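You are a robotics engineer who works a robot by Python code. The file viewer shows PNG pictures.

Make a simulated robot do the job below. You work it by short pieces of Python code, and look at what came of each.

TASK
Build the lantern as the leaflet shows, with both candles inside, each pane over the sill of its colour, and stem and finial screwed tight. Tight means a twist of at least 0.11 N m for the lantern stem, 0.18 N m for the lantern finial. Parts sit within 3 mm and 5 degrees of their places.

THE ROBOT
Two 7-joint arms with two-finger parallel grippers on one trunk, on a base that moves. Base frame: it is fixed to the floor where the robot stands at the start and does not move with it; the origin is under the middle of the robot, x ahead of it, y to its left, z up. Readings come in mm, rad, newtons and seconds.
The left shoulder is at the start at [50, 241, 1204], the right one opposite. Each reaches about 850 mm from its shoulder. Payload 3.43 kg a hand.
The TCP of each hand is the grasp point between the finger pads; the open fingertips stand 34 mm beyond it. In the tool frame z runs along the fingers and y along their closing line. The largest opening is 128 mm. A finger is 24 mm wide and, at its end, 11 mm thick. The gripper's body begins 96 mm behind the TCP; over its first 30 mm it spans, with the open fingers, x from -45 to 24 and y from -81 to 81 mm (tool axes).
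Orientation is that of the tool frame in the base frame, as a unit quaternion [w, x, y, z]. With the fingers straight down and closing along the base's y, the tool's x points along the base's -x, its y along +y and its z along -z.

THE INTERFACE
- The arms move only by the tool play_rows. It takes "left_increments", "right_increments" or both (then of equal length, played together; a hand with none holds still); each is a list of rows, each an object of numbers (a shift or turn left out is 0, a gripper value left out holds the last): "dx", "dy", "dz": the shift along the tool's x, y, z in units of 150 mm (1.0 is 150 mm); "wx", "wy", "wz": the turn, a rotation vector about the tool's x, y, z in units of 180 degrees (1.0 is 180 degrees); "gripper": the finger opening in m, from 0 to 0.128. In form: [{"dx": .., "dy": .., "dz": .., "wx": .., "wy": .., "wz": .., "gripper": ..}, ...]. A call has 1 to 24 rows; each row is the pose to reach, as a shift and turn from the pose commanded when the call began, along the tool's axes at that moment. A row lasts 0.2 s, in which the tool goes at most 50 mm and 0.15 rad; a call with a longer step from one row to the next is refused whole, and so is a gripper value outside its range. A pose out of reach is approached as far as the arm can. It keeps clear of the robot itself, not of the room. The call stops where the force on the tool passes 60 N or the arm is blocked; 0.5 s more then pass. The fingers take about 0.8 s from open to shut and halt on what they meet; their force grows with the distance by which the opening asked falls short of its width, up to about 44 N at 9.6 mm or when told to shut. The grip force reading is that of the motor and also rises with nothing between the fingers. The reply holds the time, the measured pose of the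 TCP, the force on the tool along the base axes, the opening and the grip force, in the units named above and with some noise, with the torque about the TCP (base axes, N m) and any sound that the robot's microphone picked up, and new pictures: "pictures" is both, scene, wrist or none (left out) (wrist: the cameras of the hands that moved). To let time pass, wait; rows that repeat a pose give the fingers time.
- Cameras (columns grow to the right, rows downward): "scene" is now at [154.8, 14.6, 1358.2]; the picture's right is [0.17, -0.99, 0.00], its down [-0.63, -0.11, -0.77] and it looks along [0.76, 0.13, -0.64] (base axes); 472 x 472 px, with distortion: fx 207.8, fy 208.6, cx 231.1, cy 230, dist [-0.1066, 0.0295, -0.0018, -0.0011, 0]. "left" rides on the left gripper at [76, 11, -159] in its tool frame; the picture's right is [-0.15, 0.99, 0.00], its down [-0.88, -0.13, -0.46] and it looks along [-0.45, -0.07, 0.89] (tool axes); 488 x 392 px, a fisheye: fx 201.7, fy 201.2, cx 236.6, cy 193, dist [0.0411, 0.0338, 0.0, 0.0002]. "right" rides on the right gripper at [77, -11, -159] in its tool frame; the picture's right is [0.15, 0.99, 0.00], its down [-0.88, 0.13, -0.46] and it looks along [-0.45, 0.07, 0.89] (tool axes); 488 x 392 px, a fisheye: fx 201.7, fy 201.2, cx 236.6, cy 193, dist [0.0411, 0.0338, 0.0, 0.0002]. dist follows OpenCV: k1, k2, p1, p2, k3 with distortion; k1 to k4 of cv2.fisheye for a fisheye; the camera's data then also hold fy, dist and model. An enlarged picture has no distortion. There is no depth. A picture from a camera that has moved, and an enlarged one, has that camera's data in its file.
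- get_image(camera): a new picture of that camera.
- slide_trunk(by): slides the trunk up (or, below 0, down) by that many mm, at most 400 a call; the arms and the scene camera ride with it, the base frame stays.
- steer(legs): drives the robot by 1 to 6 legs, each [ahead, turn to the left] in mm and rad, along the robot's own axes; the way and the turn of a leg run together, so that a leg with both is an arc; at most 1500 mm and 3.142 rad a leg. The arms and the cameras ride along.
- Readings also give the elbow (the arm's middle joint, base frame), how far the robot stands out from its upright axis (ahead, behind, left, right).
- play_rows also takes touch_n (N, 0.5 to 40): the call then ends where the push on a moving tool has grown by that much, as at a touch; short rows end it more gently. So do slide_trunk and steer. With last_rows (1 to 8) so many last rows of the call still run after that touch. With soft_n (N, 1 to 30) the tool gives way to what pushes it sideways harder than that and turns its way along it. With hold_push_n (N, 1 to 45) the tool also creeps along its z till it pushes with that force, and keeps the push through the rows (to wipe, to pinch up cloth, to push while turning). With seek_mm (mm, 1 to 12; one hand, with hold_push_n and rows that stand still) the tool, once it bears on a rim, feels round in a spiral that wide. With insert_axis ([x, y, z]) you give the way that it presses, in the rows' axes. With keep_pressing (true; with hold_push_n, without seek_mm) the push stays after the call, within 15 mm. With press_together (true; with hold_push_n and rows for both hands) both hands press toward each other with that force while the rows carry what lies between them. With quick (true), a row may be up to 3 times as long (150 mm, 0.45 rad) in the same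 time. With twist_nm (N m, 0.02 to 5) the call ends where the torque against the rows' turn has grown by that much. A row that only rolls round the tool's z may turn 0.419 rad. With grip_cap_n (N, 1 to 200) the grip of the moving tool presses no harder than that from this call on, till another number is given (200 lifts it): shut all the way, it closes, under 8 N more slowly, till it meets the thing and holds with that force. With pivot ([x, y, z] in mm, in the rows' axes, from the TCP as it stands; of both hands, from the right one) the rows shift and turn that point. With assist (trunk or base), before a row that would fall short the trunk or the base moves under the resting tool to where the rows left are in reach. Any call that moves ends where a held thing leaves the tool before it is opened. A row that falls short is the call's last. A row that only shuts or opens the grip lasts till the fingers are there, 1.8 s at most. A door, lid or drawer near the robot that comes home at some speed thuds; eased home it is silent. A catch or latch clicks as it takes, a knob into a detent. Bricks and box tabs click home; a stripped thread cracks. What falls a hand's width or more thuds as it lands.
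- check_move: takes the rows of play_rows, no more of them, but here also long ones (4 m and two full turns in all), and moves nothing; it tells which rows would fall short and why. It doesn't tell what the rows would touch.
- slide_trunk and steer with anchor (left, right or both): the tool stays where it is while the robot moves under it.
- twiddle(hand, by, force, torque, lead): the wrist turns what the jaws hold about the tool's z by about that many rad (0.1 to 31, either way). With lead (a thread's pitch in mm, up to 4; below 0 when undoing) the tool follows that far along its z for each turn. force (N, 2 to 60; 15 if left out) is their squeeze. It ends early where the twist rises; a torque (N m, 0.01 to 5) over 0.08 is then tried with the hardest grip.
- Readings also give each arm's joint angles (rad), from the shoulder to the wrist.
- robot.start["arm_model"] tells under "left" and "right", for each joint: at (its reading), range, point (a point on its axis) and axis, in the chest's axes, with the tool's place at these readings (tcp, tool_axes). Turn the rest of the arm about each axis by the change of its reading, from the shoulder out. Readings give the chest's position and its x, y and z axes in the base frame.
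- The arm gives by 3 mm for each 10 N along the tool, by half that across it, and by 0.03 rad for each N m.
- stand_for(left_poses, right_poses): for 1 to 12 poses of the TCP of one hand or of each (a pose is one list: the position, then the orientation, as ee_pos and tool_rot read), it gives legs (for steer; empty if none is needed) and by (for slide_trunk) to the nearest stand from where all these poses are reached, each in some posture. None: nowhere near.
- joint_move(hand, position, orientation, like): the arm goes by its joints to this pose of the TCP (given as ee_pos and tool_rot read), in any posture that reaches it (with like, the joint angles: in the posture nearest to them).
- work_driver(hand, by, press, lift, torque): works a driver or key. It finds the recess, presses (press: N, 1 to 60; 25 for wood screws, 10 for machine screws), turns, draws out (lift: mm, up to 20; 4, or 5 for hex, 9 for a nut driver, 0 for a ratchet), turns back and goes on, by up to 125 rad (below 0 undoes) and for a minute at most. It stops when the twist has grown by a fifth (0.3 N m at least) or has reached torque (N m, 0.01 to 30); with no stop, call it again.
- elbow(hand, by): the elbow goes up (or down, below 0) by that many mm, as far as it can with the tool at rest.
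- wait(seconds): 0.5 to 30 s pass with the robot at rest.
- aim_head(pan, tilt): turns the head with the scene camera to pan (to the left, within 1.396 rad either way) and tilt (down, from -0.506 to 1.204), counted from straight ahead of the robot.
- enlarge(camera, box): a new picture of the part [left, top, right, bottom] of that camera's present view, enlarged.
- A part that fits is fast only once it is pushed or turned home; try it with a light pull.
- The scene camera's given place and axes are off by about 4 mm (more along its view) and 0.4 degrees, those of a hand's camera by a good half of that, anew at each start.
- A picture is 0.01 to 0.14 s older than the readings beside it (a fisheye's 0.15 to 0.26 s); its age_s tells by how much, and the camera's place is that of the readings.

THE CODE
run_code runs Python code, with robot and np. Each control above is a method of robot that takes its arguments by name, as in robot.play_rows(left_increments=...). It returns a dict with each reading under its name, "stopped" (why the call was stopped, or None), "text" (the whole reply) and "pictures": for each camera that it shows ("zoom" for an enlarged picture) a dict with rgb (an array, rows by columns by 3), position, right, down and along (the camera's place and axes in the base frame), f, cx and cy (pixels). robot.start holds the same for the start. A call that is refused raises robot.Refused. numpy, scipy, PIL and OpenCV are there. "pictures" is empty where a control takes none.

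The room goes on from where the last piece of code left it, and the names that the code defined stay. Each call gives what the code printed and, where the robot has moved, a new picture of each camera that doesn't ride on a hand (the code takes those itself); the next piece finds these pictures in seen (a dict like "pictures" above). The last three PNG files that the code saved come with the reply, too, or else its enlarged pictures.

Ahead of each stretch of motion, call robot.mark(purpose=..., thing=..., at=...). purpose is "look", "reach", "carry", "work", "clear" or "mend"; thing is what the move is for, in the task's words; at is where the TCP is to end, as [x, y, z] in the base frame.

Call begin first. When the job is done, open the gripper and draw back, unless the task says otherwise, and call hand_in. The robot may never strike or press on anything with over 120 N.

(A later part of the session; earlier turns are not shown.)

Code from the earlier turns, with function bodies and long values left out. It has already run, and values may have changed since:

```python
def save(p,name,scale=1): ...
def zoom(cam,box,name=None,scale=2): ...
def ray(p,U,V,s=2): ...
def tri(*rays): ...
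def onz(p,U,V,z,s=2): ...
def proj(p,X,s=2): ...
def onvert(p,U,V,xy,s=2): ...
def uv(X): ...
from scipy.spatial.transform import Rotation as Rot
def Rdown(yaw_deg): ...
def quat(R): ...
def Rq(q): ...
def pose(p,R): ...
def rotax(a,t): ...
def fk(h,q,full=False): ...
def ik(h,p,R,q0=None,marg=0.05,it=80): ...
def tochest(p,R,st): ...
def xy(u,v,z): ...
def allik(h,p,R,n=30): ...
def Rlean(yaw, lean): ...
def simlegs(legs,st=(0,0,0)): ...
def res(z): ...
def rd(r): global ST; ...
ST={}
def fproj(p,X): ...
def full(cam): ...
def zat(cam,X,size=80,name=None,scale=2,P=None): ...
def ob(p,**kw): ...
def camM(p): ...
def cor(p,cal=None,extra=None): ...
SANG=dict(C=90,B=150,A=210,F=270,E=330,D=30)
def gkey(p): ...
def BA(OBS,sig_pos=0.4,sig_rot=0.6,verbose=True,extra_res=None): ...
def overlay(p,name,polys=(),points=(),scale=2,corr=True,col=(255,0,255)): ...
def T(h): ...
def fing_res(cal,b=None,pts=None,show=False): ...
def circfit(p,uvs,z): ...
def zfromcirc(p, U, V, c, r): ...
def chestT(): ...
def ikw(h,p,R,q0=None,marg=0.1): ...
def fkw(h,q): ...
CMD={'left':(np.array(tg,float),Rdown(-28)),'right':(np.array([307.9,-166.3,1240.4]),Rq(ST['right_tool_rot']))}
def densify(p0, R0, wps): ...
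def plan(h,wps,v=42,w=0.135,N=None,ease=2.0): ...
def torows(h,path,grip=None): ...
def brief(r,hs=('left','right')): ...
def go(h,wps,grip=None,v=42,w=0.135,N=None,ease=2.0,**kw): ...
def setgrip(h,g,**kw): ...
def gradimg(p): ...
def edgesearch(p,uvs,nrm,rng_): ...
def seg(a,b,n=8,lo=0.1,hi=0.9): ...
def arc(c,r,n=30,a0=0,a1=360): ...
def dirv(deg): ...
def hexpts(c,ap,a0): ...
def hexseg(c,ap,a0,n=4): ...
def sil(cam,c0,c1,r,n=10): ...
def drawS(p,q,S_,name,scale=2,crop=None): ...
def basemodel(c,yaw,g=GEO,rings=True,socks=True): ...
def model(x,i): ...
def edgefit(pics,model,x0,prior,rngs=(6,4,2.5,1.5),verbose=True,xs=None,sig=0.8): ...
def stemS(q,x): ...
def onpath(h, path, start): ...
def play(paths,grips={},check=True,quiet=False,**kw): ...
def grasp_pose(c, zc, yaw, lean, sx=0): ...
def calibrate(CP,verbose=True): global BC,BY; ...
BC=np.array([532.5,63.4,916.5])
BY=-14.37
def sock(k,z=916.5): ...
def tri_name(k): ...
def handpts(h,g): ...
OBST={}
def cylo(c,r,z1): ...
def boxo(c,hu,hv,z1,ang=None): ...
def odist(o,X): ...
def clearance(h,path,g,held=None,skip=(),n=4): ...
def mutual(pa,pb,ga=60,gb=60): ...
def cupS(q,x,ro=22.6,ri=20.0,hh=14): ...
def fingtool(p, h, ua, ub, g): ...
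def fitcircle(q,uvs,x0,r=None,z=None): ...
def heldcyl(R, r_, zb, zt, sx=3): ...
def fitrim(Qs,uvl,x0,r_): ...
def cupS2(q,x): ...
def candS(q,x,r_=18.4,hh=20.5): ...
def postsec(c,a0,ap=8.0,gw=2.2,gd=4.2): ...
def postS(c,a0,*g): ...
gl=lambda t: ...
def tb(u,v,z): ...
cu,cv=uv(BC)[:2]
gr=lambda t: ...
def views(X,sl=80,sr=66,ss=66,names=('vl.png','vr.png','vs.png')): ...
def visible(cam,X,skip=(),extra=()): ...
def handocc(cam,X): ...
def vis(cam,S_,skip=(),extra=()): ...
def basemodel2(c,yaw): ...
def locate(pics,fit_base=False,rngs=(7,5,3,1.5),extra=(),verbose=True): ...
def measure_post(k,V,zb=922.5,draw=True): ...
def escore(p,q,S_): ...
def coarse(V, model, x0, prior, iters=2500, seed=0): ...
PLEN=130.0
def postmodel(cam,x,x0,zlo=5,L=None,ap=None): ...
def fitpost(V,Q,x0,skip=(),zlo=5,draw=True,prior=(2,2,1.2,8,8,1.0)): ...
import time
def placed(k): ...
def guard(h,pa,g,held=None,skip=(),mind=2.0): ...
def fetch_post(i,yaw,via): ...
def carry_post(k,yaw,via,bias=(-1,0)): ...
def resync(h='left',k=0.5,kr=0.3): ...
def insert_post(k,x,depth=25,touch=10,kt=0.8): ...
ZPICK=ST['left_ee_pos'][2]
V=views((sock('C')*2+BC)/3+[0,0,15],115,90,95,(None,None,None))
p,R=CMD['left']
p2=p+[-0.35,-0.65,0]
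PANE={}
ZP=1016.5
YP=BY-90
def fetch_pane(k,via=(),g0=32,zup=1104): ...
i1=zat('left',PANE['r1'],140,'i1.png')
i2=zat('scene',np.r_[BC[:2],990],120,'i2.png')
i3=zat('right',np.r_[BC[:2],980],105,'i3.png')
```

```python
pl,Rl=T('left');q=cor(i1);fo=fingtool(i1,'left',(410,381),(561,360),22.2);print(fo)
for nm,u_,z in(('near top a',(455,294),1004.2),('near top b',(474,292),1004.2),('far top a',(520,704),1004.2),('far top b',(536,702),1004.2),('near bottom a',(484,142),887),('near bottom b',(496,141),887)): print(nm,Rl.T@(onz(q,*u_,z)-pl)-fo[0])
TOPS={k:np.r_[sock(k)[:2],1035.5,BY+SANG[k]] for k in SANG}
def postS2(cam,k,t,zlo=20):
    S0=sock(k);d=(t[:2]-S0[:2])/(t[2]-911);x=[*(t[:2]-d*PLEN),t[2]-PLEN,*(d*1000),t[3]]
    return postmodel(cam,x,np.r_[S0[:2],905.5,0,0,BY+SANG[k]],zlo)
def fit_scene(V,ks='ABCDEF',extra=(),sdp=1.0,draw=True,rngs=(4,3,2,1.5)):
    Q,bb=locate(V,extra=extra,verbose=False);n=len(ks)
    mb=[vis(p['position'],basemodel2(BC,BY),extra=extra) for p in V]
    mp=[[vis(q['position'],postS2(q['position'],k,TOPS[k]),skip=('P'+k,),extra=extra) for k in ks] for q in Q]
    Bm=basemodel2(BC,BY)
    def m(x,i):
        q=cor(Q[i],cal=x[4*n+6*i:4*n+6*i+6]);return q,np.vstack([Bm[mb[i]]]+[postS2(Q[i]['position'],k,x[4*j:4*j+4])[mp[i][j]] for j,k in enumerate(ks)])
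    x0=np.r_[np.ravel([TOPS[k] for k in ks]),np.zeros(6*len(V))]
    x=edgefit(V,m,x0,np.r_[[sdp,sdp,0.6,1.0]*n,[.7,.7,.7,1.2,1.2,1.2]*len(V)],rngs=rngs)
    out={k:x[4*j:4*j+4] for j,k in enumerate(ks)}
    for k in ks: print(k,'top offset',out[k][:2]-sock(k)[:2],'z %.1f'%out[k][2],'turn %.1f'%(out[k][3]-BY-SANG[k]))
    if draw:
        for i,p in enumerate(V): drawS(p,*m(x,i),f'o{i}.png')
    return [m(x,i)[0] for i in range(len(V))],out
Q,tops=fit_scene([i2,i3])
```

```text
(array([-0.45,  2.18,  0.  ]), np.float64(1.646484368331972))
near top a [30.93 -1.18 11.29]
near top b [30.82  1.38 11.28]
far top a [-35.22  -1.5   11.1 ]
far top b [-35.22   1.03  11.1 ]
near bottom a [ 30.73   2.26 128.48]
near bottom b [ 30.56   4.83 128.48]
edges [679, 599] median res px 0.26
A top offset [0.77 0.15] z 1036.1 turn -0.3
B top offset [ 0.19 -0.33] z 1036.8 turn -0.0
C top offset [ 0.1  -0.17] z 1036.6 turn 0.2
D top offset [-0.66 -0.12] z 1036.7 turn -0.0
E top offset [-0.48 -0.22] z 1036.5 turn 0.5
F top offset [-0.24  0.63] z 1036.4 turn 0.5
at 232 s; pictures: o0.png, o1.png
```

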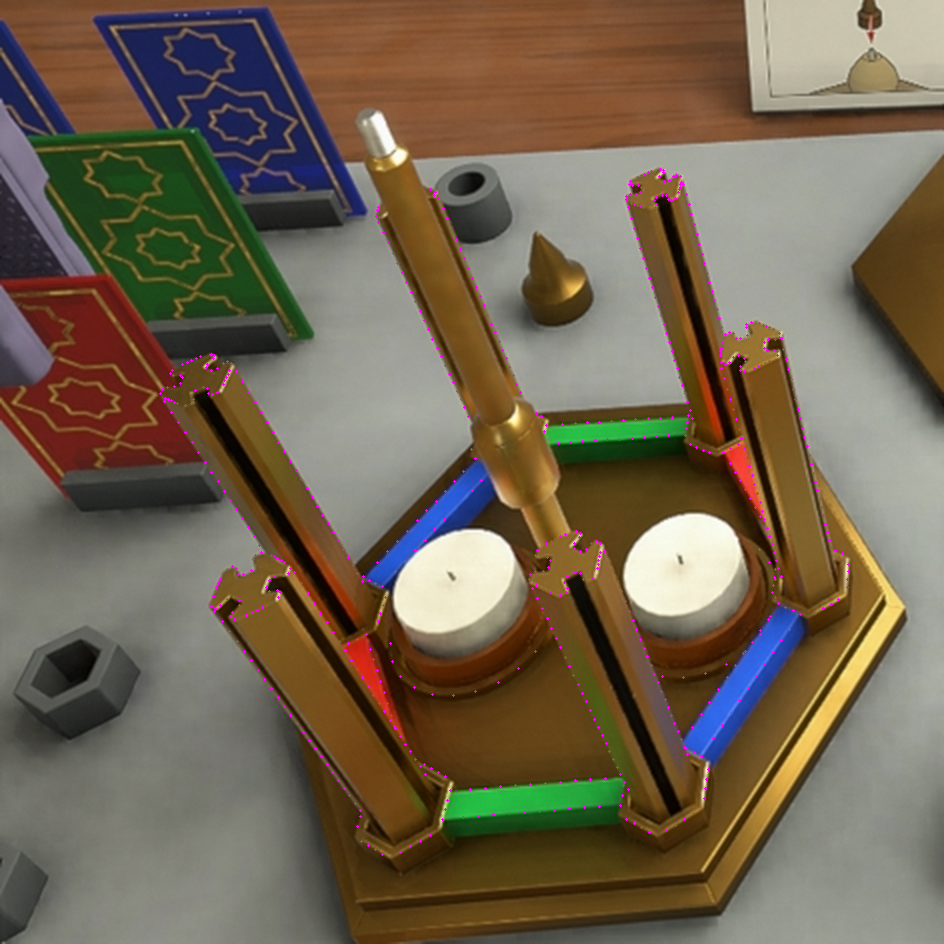

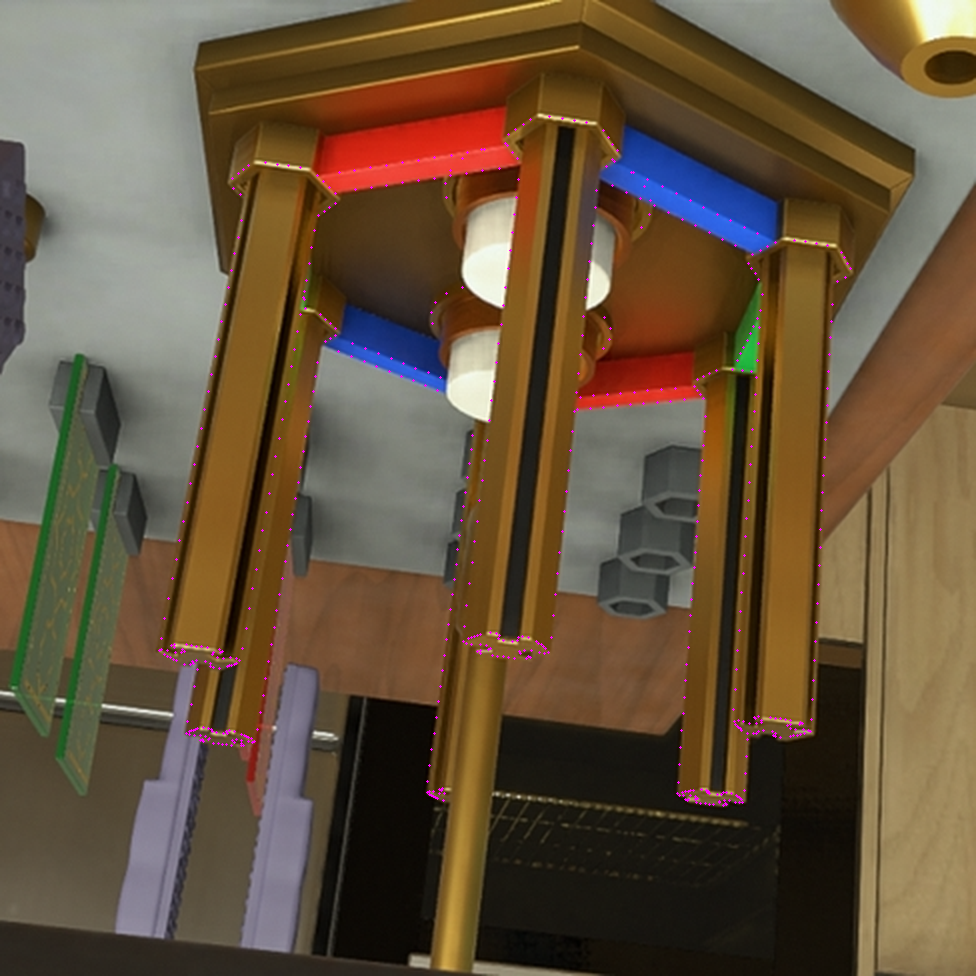

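```python
TOPS.update(tops);ZTOP=1036.5
p,R=CMD['left']
r=go('left',[(p+R@np.array([-1.8,3.2,0]),R)],v=4,ease=0.5,quiet=True)
r=setgrip('left',0);ZPICK=ST['left_ee_pos'][2];del OBST['r1']
heldpane=np.array([(x_,0,z_,1.3) for x_ in np.linspace(-33,33,9) for z_ in np.linspace(12,129.5,8)])
SIDE={'EF':(300,YP-60),'AF':(240,YP+60),'DE':(0,YP),'AB':(180,YP),'CD':(60,YP+60),'BC':(120,YP-60)}
def side_c(s): return (TOPS[s[0]][:2]+TOPS[s[1]][:2])/2
def carry_pane(s,via,gap=7.0,bias=(0,0)):
    p0,R0_=CMD['left'];R=Rdown(SIDE[s][1]);c=side_c(s)+bias;zh=p0[2]+(ZTOP+gap-887.0);zc=zh+14
    wl=[(np.r_[p0[:2],zc+4],R0_,55)]+[(tb(u,v,zc),Rdown(YP+(SIDE[s][1]-YP)*f),35) for u,v,f in via]+[(np.r_[c,zc],R,10),(np.r_[c,zh],R)]
    pa=plan('left',wl,v=36);guard('left',pa,3,heldpane)
    robot.mark(purpose='carry',thing='pane',at=[float(a) for a in np.r_[c,p0[2]+29.5].round()])
    play({'left':pa})
def pviews(s,names=(None,None,None),z=1040,sl=100,sr=80,ss=85):
    X=np.r_[side_c(s),z];return [zat('left',X,sl,names[0]),zat('right',X,sr,names[1]),zat('scene',X,ss,names[2])]
carry_pane('EF',[(cu+68,cv+20,0.05)])
V=pviews('EF',('vl.png','vr.png','vs.png'))
```

```text
left pos [ 648.6  213.5 1015.6] err [ 0.64 -0.07 -0.35] rot err mrad [ 2.3  2.6 -0.1] F [-1.6, 0.5, -0.3] M [0.01, 0.07, -0.03] w 1.6 gf 43.8 q [ 1.34  1.34 -1.18  1.8   1.56 -1.75 -0.87]
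t 234.2 chest [79.6, 35.5, 1211.6] | left joints allow a turn about the tool's z of: [2.094, -3.84]
19 rows; nearest [('PF', (4.6, 4.0)), ('PE', (4.6, 4.0)), ('PD', (18.7, 2.33)), ('r2', (34.5, 0.07))]
left pos [ 551.4    1.  1171.3] err [ 1.72  0.11 -1.15] rot err mrad [3.7 2.5 4.2] F [0.0, 0.2, 0.0] M [0.02, 0.04, -0.01] w 1.6 gf 44.2 q [ 2.05  0.73 -1.58  1.72  1.98 -1.83 -1.33]
t 238.5 chest [79.7, 35.6, 1211.7] | left joints allow a turn about the tool's z of: [1.745, -4.712]
at 239 s; pictures: scene, vl.png, vr.png, vs.png
```

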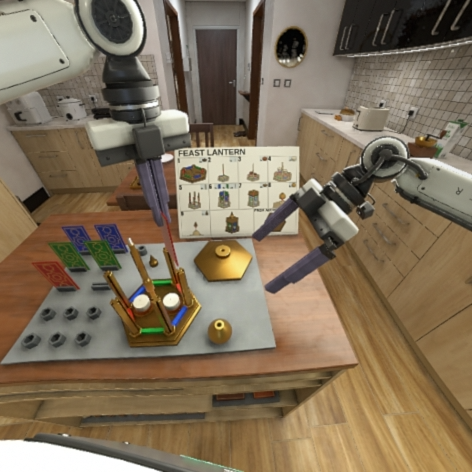

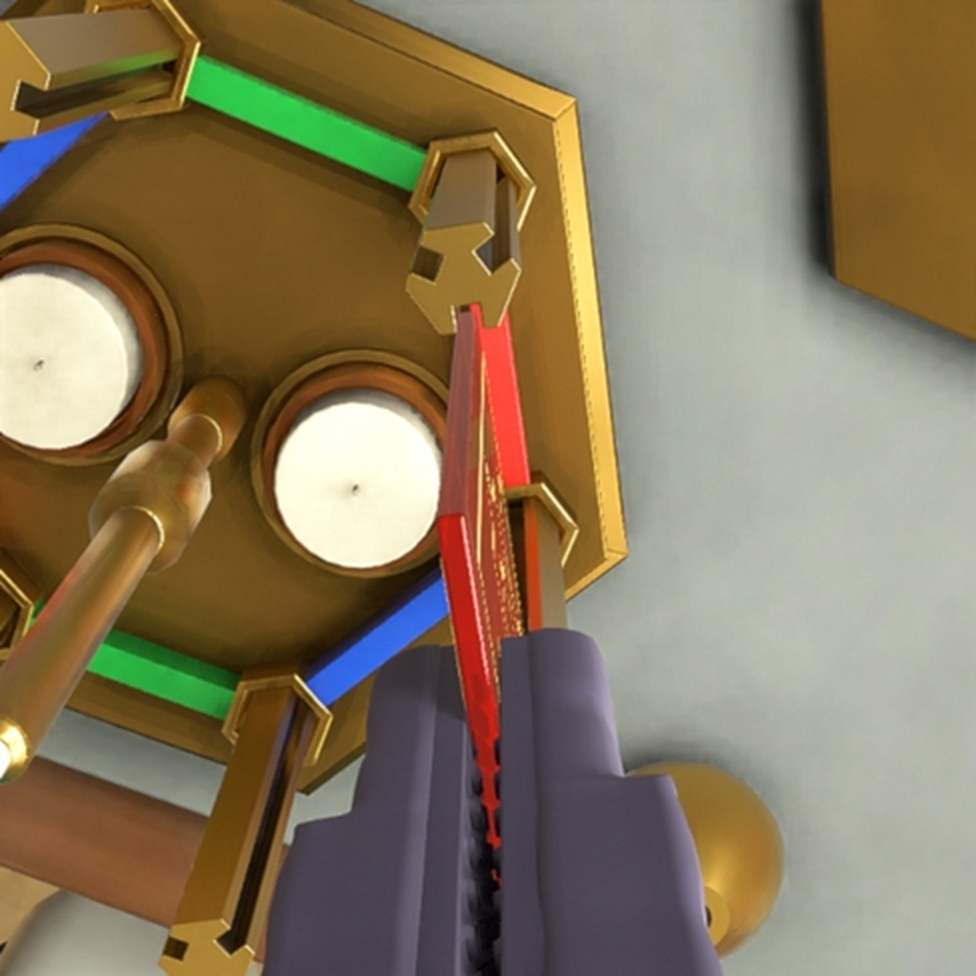

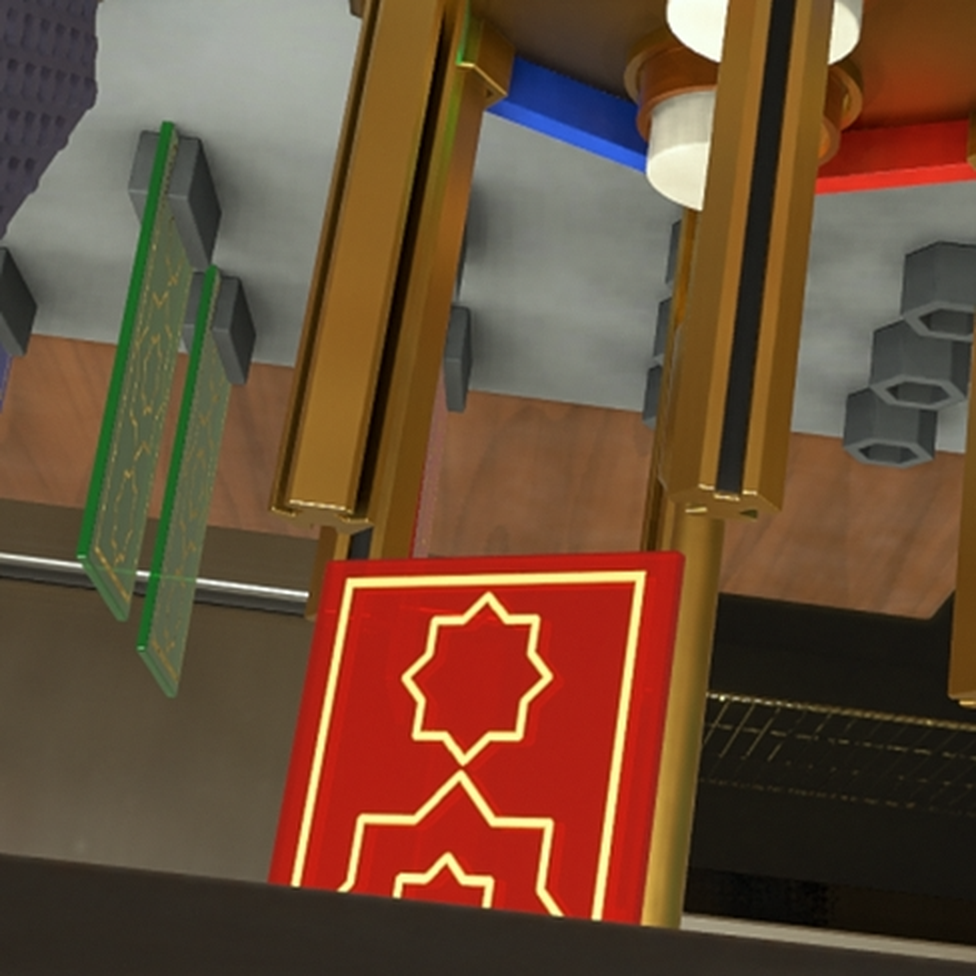

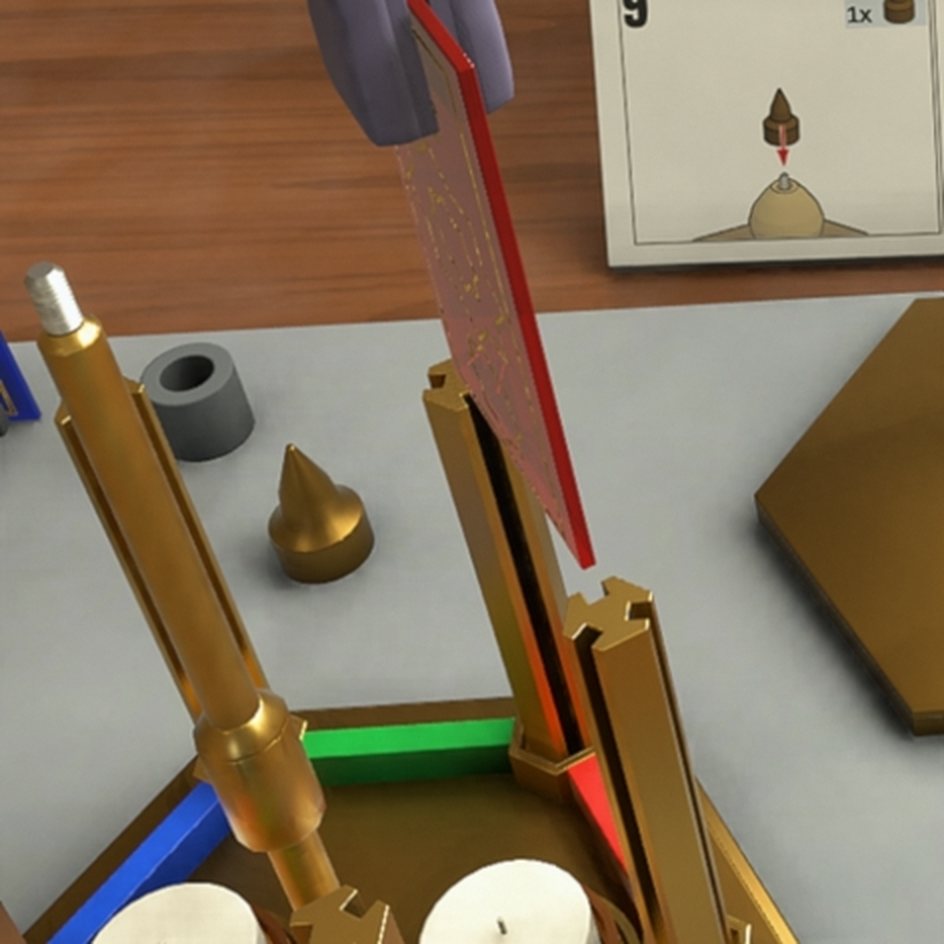

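```python
PW,PTH,PH=66.1,2.55,117.5
def paneR(x): return rotax(np.array([0,0,1.]),np.radians(x[3]))@rotax(np.array([0,1.,0]),x[4]/1000)@rotax(np.array([1.,0,0]),x[5]/1000)
def panemodel(cam,x,x0):
    # x: middle of the lower edge, heading of that edge (deg), tilt in its plane and out of it (mrad)
    key=(tuple(np.round(cam,1)),tuple(np.round(x0,2)))
    if key not in postmodel.c:
        v=paneR(x0).T@(np.array(cam)-np.array(x0[:3]));lo=np.array([-PW/2,-PTH/2,0]);hi=np.array([PW/2,PTH/2,PH]);out=[]
        fv=lambda ax,s:(v[ax]>hi[ax]) if s else (v[ax]<lo[ax])
        for ax in range(3):
            a,b_=[i for i in range(3) if i!=ax]
            for sa in(0,1):
                for sb in(0,1):
                    if not(fv(a,sa) or fv(b_,sb)): continue
                    P=np.zeros(3);P[a]=(lo,hi)[sa][a];P[b_]=(lo,hi)[sb][b_];A_=P.copy();B_=P.copy();A_[ax]=lo[ax];B_[ax]=hi[ax]
                    crease=fv(a,sa) and fv(b_,sb)
                    if ax==1: out.append(seg(A_,B_,3,0.3,0.7))
                    elif ax==0: out.append(seg(A_,B_,10 if crease else 22,0.03,0.97))
                    else: out.append(np.vstack([seg(A_,B_,6 if crease else 14,0.01,0.3),seg(A_,B_,5 if crease else 10,0.35,0.97)]))
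        postmodel.c[key]=np.vstack(out)
    S_=postmodel.c[key];Rt=paneR(x);return np.c_[S_[:,:3]@Rt.T+np.array(x[:3]),S_[:,3:]@Rt.T]
def paneocc(x): return [(np.array(x[:3])+paneR(x)[:,0]*s,2.6,x[2],x[2]+PH) for s in np.linspace(-31,31,16)]
def side_ang(s):
    d=sock(s[0])-sock(s[1]);return np.degrees(np.arctan2(d[1],d[0]))
def measure_pane(s,V,x0,draw=True,search=True,ks=None):
    x0=np.array(x0,float);ex_=paneocc(x0);ks=ks or 'ABCDEF';n=len(ks);Bm=basemodel2(BC,BY);Q0=[cor(p) for p in V]
    mb=[vis(p['position'],Bm,extra=ex_) for p in V]
    mp=[[vis(p['position'],postS2(q['position'],k,TOPS[k]),skip=('P'+k,),extra=ex_) for k in ks] for p,q in zip(V,Q0)]
    def stat(x,i): return np.vstack([Bm[mb[i]]]+[postS2(Q0[i]['position'],k,x[4*j:4*j+4])[mp[i][j]] for j,k in enumerate(ks)])
    cam=lambda x,i:cor(V[i],extra=x[4*n+6*i:4*n+6*i+6])
    xs0=np.r_[np.ravel([TOPS[k] for k in ks]),np.zeros(6*len(V))];pr=np.r_[[.4,.4,.3,.7]*n,[1,1,1,1.5,1.5,1.5]*len(V)]
    xs=xs0.copy()
    for i,p in enumerate(V):
        S_=stat(xs0,i);e=coarse([p],lambda e,_:(cor(p,extra=np.r_[e,0,0,0]),S_),np.zeros(3),[1.2,1.2,1.0],iters=500);xs[4*n+6*i:4*n+6*i+3]=e
    xs=edgefit(V,lambda x,i:(cam(x,i),stat(x,i)),xs0,pr,rngs=(2.5,1.5),xs=xs,verbose=False);Q=[cam(xs,i) for i in range(len(V))]
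    mk=[vis(p['position'],panemodel(q['position'],x0,x0)) for p,q in zip(V,Q0)]
    m=lambda x,i:(Q[i],panemodel(Q0[i]['position'],x,x0)[mk[i]]);pp=[1.8,1.8,1.2,0.6,10,10]
    x=coarse(V,m,x0,pp,iters=2000) if search else x0
    x=edgefit(V,m,x0,pp,rngs=(2,1.5,1.2),xs=x)
    for j,k in enumerate(ks): TOPS[k]=xs[4*j:4*j+4].copy()
    if draw:
        for i,p in enumerate(V): drawS(p,Q[i],np.vstack([m(x,i)[1]]+[postS2(Q0[i]['position'],k,TOPS[k])[mp[i][ks.index(k)]] for k in s]),f'o{i}.png')
    d=TOPS[s[0]][:2]-TOPS[s[1]][:2];L=np.linalg.norm(d);es=d/L;en=np.array([-es[1],es[0]]);c=side_c(s)
    rep={}
    for k,sg in((s[0],1),(s[1],-1)):
        X=x[:3]+sg*PW/2*paneR(x)[:,0];rep[k]=((X[:2]-c)@en,L/2-4.0-sg*(X[:2]-c)@es,X[2]-TOPS[k][2]);print(f' corner at {k}: across %.2f, room along %.2f, height %.2f'%rep[k])
    print(' pane centre offset',x[:2]-c,'along %.2f across %.2f'%((x[:2]-c)@es,(x[:2]-c)@en),'turn %.2f deg'%((x[3]-np.degrees(np.arctan2(es[1],es[0]))+180)%360-180),'tilts',x[4:6],'span %.2f'%L)
    return x
t0=time.time()
xpn=measure_pane('EF',V,[*side_c('EF'),ZTOP+7,side_ang('EF'),0,0]);print(time.time()-t0,{k:(TOPS[k][:2]-sock(k)[:2]).round(2) for k in TOPS})
```

```text
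edges [72, 38, 90] median res px 0.25
 corner at E: across 0.22, room along -0.38, height 7.77
 corner at F: across -0.11, room along 1.33, height 7.87
 pane centre offset [0.81 0.28] along 0.86 across 0.05 turn 0.29 deg tilts [-1.06  6.92] span 75.05
11.081452131271362 {'C': array([ 0.26, -0.29]), 'B': array([ 0.58, -0.35]), 'A': array([ 0.45, -0.02]), 'F': array([-0.16,  0.47]), 'E': array([-0.11, -0.31]), 'D': array([-0.38, -0.28])}
at 239 s; pictures: o0.png, o1.png, o2.png
```

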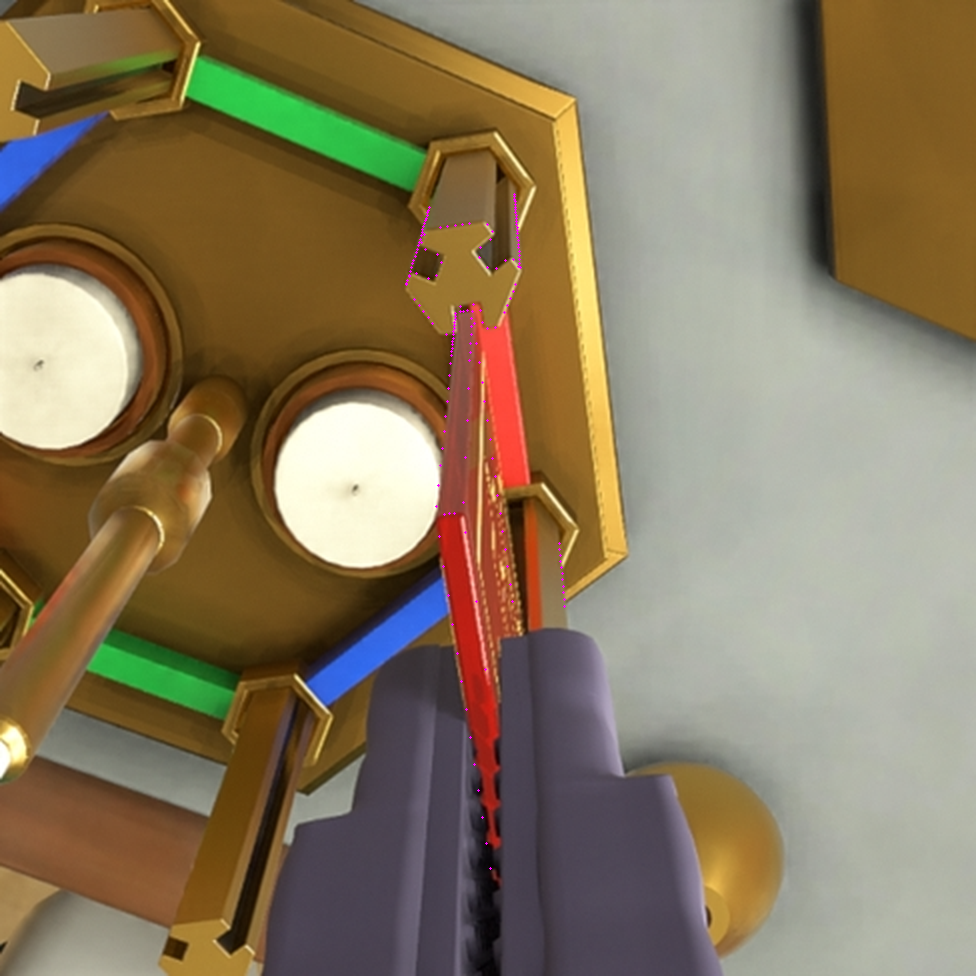

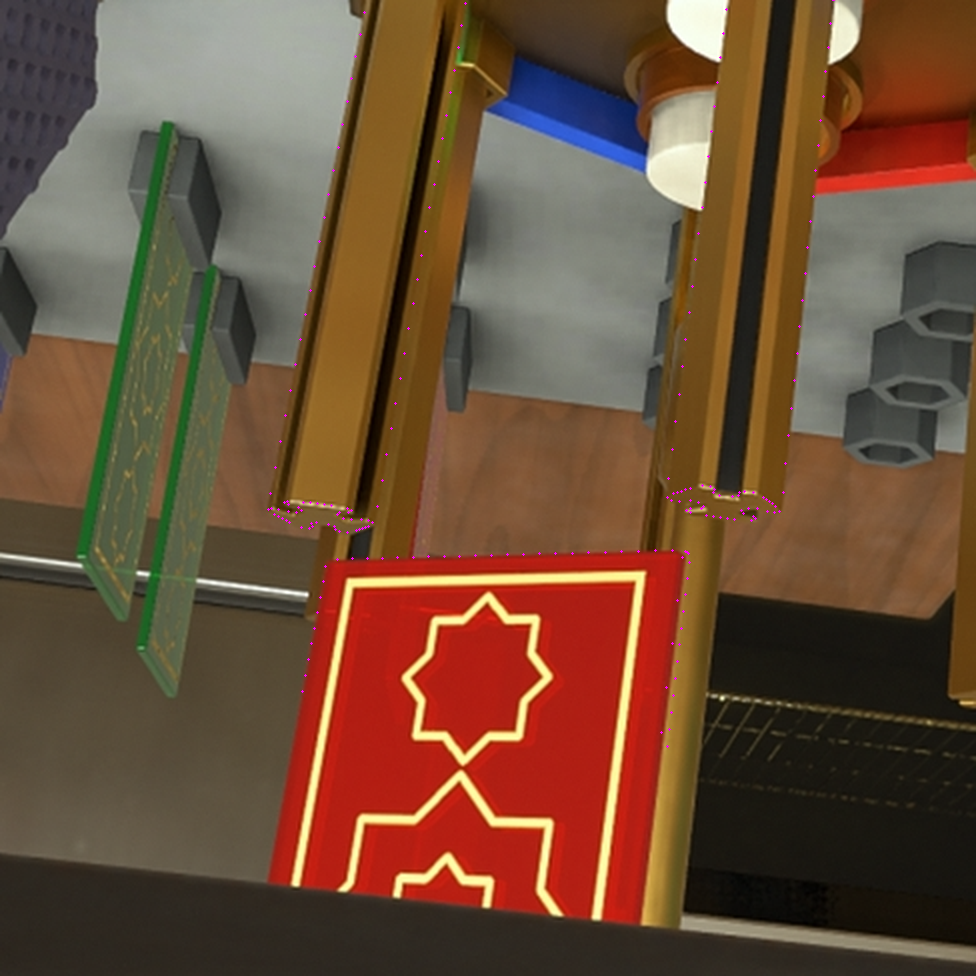

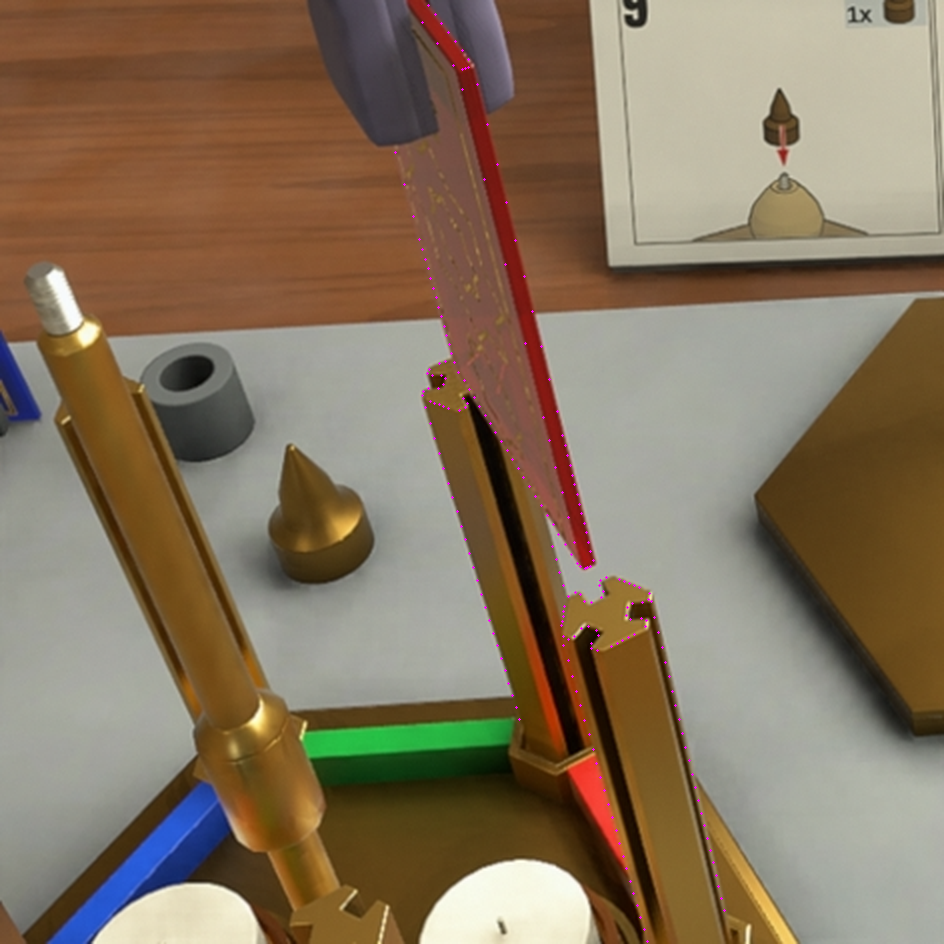

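```python
def step_pane(s,x,gap,gain=0.7,turn=0.7):
    p,R=CMD['left'];c=side_c(s);d=TOPS[s[0]][:2]-TOPS[s[1]][:2];dy=((np.degrees(np.arctan2(d[1],d[0]))-x[3]+180)%360-180)*turn
    dz=ZTOP+gap-x[2];dxy=(c-x[:2])*gain;R2=Rot.from_euler('z',dy,degrees=True).as_matrix()@R
    p2=p+np.r_[dxy,0];go('left',[(p2+[0,0,dz*0.4],R2,1),(p2+[0,0,dz],R2)],v=2.5,ease=0.7,touch_n=2.5)
    x2=x.copy();x2[:2]+=dxy;x2[2]+=CMD['left'][0][2]-p[2];x2[3]+=dy;return x2
x2=step_pane('EF',xpn,1.5)
V=pviews('EF');xpn=measure_pane('EF',V,x2)
```

```text
left pos [ 548.9    0.8 1165.8] err [-0.21  0.11 -0.27] rot err mrad [ 5.7  2.8 -2.5] F [-0.6, 0.1, -0.1] M [0.03, 0.0, 0.0] w 1.6 gf 43.7 q [ 2.04  0.74 -1.58  1.73  1.97 -1.82 -1.33]
t 239.5 chest [79.7, 35.5, 1211.7] | left joints allow a turn about the tool's z of: [1.745, -4.712]
edges [65, 41, 88] median res px 0.15
 corner at E: across -0.14, room along 0.71, height 1.62
 corner at F: across -0.27, room along 0.33, height 1.66
 pane centre offset [-0.13 -0.25] along -0.19 across -0.20 turn 0.12 deg tilts [-0.41  6.35] span 75.13
at 240 s; pictures: scene, o0.png, o1.png, o2.png
```

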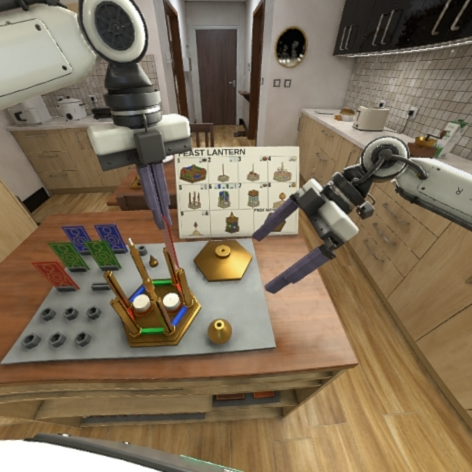

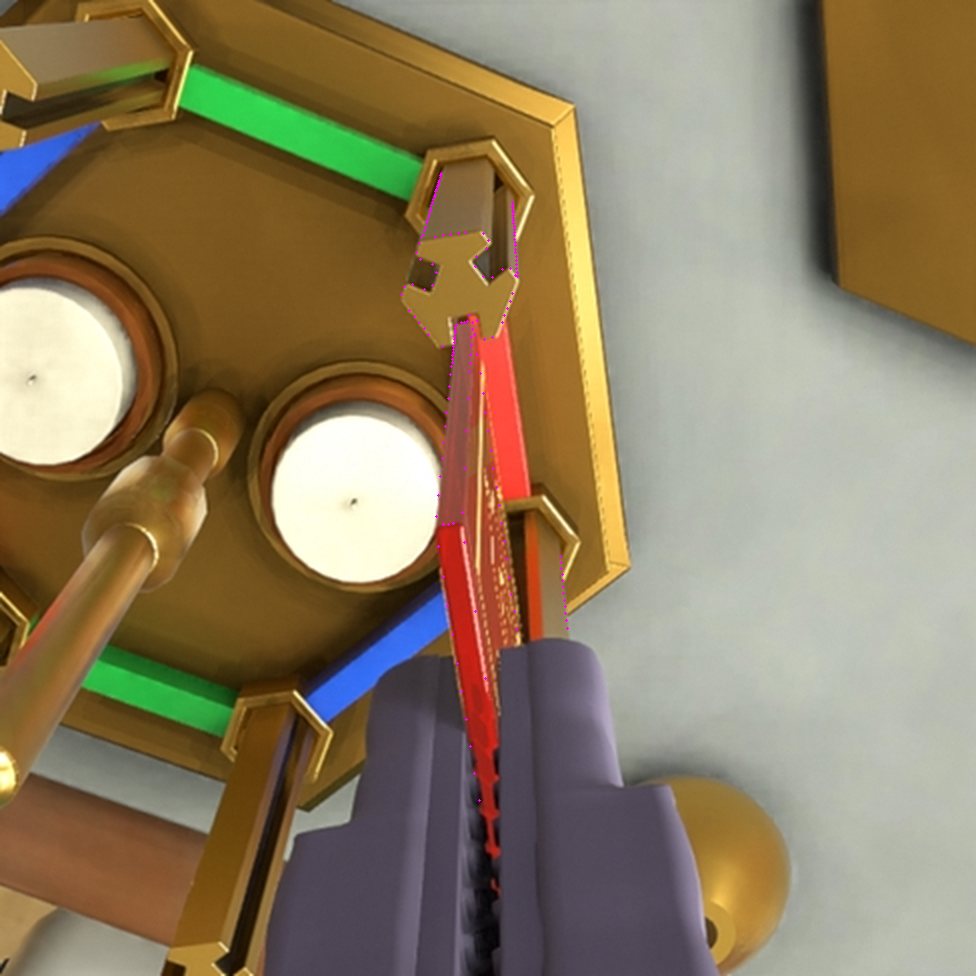

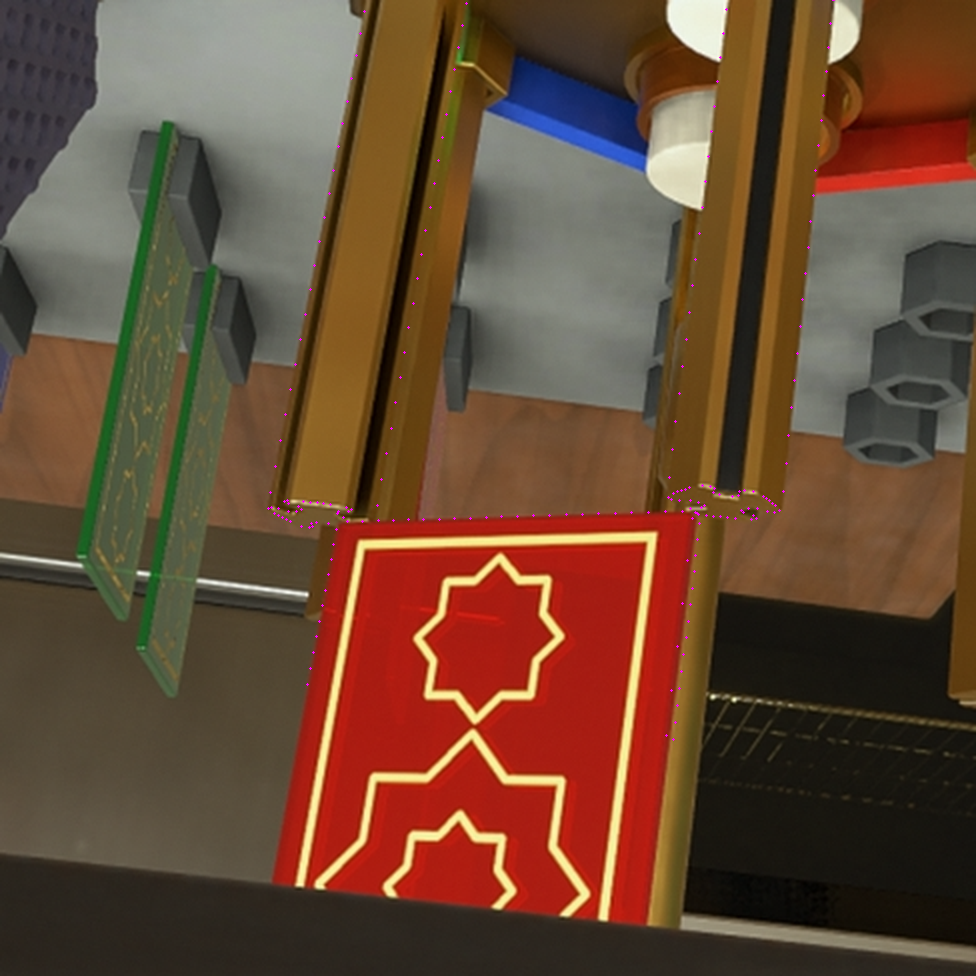

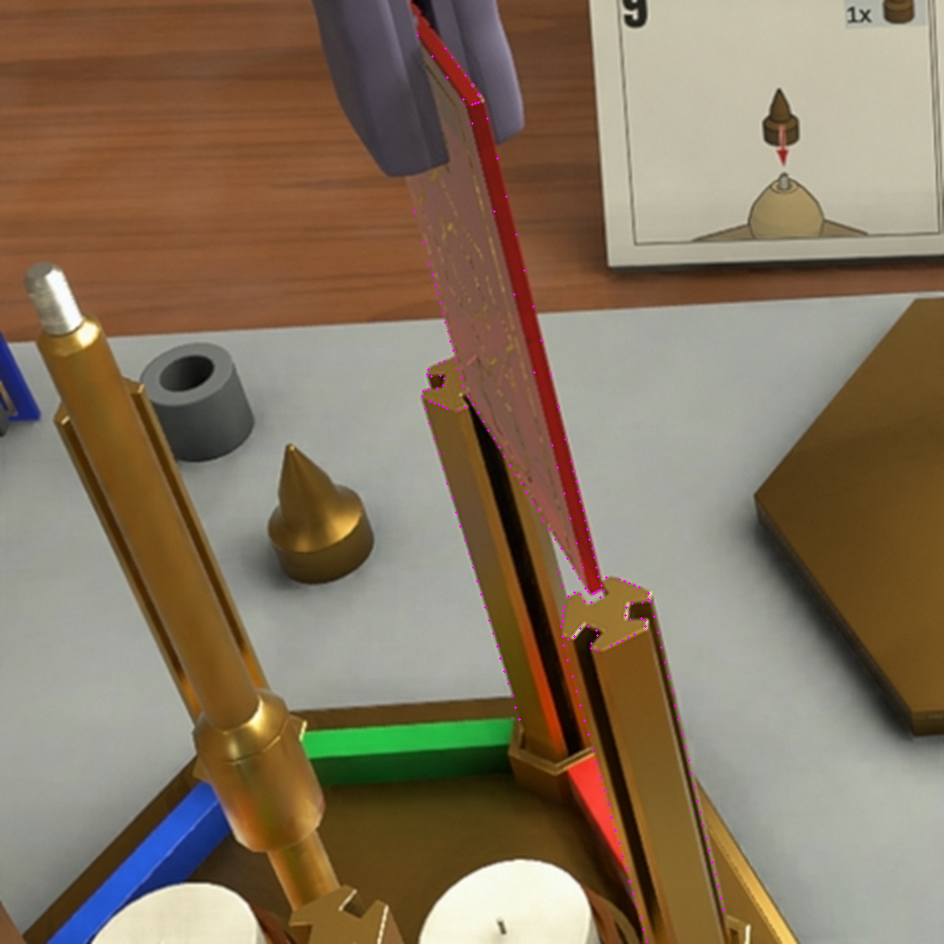

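```python
import inspect
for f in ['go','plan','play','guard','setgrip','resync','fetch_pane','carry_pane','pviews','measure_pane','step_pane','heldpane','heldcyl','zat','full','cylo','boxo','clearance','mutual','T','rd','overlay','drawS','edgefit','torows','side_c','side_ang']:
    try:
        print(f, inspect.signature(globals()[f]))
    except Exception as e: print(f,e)
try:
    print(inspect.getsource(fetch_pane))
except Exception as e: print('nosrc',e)
print(T('left'), CMD['left'])
print(ZPICK, ZTOP, xpn)
print(OBST.keys())
print(PANE)
```

```text
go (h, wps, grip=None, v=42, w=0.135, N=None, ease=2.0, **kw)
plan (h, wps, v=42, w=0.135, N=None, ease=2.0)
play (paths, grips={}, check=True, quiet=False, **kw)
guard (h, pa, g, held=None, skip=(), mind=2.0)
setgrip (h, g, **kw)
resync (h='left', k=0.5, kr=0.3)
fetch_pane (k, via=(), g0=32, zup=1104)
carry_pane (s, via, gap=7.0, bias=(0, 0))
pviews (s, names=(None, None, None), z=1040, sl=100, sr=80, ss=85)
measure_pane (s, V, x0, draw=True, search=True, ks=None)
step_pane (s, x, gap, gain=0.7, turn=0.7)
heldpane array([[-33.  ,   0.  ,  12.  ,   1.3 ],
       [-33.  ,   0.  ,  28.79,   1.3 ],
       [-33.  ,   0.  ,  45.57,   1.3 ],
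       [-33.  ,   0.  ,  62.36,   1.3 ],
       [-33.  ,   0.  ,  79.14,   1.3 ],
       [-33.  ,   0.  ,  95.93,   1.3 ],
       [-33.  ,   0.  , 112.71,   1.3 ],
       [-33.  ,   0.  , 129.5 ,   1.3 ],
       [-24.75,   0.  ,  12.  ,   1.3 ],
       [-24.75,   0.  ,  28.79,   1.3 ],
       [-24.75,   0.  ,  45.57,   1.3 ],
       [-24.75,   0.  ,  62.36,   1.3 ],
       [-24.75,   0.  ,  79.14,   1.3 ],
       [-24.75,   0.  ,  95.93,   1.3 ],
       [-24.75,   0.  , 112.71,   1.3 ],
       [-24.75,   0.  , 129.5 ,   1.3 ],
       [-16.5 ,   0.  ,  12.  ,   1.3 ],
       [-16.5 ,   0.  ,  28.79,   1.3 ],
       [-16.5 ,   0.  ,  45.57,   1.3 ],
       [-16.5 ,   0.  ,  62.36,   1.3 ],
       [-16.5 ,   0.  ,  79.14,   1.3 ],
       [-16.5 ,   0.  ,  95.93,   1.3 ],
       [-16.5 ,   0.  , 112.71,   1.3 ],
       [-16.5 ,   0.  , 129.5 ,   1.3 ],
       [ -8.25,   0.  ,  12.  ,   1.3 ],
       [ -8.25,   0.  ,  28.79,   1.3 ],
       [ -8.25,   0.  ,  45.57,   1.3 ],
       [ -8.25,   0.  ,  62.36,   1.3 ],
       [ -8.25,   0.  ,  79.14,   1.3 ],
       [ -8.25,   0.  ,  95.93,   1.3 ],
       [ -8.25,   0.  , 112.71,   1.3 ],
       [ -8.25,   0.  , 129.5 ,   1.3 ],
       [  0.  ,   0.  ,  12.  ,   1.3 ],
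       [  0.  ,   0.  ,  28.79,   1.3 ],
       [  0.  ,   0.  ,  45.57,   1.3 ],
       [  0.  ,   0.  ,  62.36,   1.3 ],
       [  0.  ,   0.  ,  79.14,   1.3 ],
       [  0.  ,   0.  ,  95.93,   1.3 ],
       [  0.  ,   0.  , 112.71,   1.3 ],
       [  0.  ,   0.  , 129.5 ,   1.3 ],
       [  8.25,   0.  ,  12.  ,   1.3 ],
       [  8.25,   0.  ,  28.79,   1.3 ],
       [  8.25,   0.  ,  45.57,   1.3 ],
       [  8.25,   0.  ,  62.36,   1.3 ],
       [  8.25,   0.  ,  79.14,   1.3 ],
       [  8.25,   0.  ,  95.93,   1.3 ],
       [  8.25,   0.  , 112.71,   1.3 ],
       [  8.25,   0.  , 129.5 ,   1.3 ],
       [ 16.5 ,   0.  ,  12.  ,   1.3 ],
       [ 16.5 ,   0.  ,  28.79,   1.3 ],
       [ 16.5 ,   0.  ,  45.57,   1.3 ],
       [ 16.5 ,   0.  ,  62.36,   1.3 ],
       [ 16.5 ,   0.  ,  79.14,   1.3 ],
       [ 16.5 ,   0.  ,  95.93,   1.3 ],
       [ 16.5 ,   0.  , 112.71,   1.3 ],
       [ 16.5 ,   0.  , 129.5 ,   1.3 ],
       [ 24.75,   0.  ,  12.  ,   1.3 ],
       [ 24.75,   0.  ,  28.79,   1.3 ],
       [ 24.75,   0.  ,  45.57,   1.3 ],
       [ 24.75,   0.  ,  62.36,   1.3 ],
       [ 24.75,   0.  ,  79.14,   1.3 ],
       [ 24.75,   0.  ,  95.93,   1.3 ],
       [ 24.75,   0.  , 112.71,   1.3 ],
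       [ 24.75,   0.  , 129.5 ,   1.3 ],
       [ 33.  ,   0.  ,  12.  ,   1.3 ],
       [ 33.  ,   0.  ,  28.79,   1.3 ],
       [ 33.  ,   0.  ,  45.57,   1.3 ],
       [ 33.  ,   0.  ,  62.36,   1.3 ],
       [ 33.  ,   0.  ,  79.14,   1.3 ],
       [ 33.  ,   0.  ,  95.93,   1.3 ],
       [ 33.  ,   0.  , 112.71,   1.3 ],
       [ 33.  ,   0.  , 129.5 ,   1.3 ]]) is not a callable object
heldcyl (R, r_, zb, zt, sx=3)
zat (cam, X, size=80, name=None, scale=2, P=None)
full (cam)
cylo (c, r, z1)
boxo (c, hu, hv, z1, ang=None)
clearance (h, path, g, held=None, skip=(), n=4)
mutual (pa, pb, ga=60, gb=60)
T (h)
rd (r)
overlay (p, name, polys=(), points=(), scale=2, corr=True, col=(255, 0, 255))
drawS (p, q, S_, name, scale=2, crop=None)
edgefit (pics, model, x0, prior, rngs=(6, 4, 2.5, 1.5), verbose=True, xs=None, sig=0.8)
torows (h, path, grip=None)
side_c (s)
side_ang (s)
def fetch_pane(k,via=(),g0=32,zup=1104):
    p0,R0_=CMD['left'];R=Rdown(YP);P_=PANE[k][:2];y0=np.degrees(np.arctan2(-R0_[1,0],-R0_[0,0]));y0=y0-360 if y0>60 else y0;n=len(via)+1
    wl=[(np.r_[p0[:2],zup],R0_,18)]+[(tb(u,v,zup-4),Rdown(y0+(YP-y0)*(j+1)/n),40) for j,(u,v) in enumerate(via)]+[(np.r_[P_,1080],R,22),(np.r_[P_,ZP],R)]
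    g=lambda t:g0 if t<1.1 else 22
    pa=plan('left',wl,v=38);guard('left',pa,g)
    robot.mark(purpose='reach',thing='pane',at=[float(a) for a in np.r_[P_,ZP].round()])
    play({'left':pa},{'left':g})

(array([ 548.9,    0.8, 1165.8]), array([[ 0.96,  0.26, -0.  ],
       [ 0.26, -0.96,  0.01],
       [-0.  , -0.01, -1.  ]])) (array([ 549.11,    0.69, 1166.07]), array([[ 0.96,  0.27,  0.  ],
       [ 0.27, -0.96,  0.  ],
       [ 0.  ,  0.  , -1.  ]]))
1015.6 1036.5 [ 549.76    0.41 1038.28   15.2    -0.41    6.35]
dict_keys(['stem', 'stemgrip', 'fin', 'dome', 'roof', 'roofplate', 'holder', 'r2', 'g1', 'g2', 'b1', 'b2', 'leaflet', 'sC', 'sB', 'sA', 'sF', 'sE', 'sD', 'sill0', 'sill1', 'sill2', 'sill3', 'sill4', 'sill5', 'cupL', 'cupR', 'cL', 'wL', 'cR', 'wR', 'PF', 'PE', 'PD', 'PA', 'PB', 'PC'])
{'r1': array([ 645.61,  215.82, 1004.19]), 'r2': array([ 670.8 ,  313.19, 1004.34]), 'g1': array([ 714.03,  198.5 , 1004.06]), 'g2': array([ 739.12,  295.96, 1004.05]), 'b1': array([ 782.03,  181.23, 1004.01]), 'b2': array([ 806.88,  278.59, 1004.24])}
at 240 s; pictures: none, as the robot has not moved
```

```python
def lower_pane(first=7.0,tn=2.5):
    p,R=CMD['left'];zt=ZPICK+29.5
    robot.mark(purpose='carry',thing='pane',at=[float(a) for a in np.r_[p[:2],zt].round()])
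    zs=list(p[2]-np.cumsum([1.0,1.2,1.5,2.0,3,4,5]))
    z=zs[-1]
    while z-10>zt+10: z-=10;zs.append(z)
    zs+=list(np.linspace(z,zt+2.5,3)[1:])+[zt+1.0,zt-0.3,zt-1.6,zt-2.8]
    pa=[(np.r_[p[:2],z],R,0) for z in zs];print(len(pa),'rows')
    r=play({'left':pa},touch_n=tn);print(r['text'][:600]);print('TCP',T('left')[0],'expected',zt)
    return r
r=lower_pane()
V=[full('left'),full('right')]
X=np.r_[side_c('EF'),980]
a=zat('right',X,170,'a.png');b=zat('scene',X,150,'b.png');c=zat('left',X,170,'c.png')
```

```text
22 rows
left pos [ 549.3    0.3 1045.3] err [ 0.19 -0.39  0.  ] rot err mrad [ 5.9  0.8 -2.5] F [-0.5, -0.4, 0.0] M [0.0, 0.02, 0.0] w 1.6 gf 44.2 q [ 1.83  0.8  -1.67  1.9   1.77 -1.6  -1.28]
t 246.2 chest [79.8, 35.1, 1213.3] | left joints allow a turn about the tool's z of: [1.745, -4.363] ; stopped in row 22 (left hand): the force on the tool changed by as much as was asked; the commanded pose now lies on the row's line, as far along as the tool got
t: 246.2
left_ee_pos: [549.3, 0.3, 1045.3]
left_tool_rot: [-0.003, 0.991, 0.133, 0.0]
left_wrist_force: [-0.5, -0.4, 0.0]
left_ft_torque: [0.0, 0.02, 0.0]
left_grip_width: 1.6
left_gripper_force: 44.2
left_joint angles: [1.827, 0.803, -1.67, 1.897, 1.768, -1.6, -1.285]
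left_elbow: [536.5, 299.1, 1272.5]
right_ee_pos: [469.4, -191.8, 1074.5]
right_tool_rot: [0.268, -0.579, 0.74, 0.211]
right_wrist_force: [-0.3, 0.1, -0.3]
right_ft_torque: [0.01, 0.0, -0.01]
right_grip_width: 128.2
right_gripper_force: 0.0
right_joint angles: [1.522, 0.599, -1.368, 1.623, -1.093, 1.267, 2.295]
right_elbow: [163.
TCP [ 549.3    0.3 1045.3] expected 1045.1
at 246 s; pictures: scene, a.png, b.png, c.png
```

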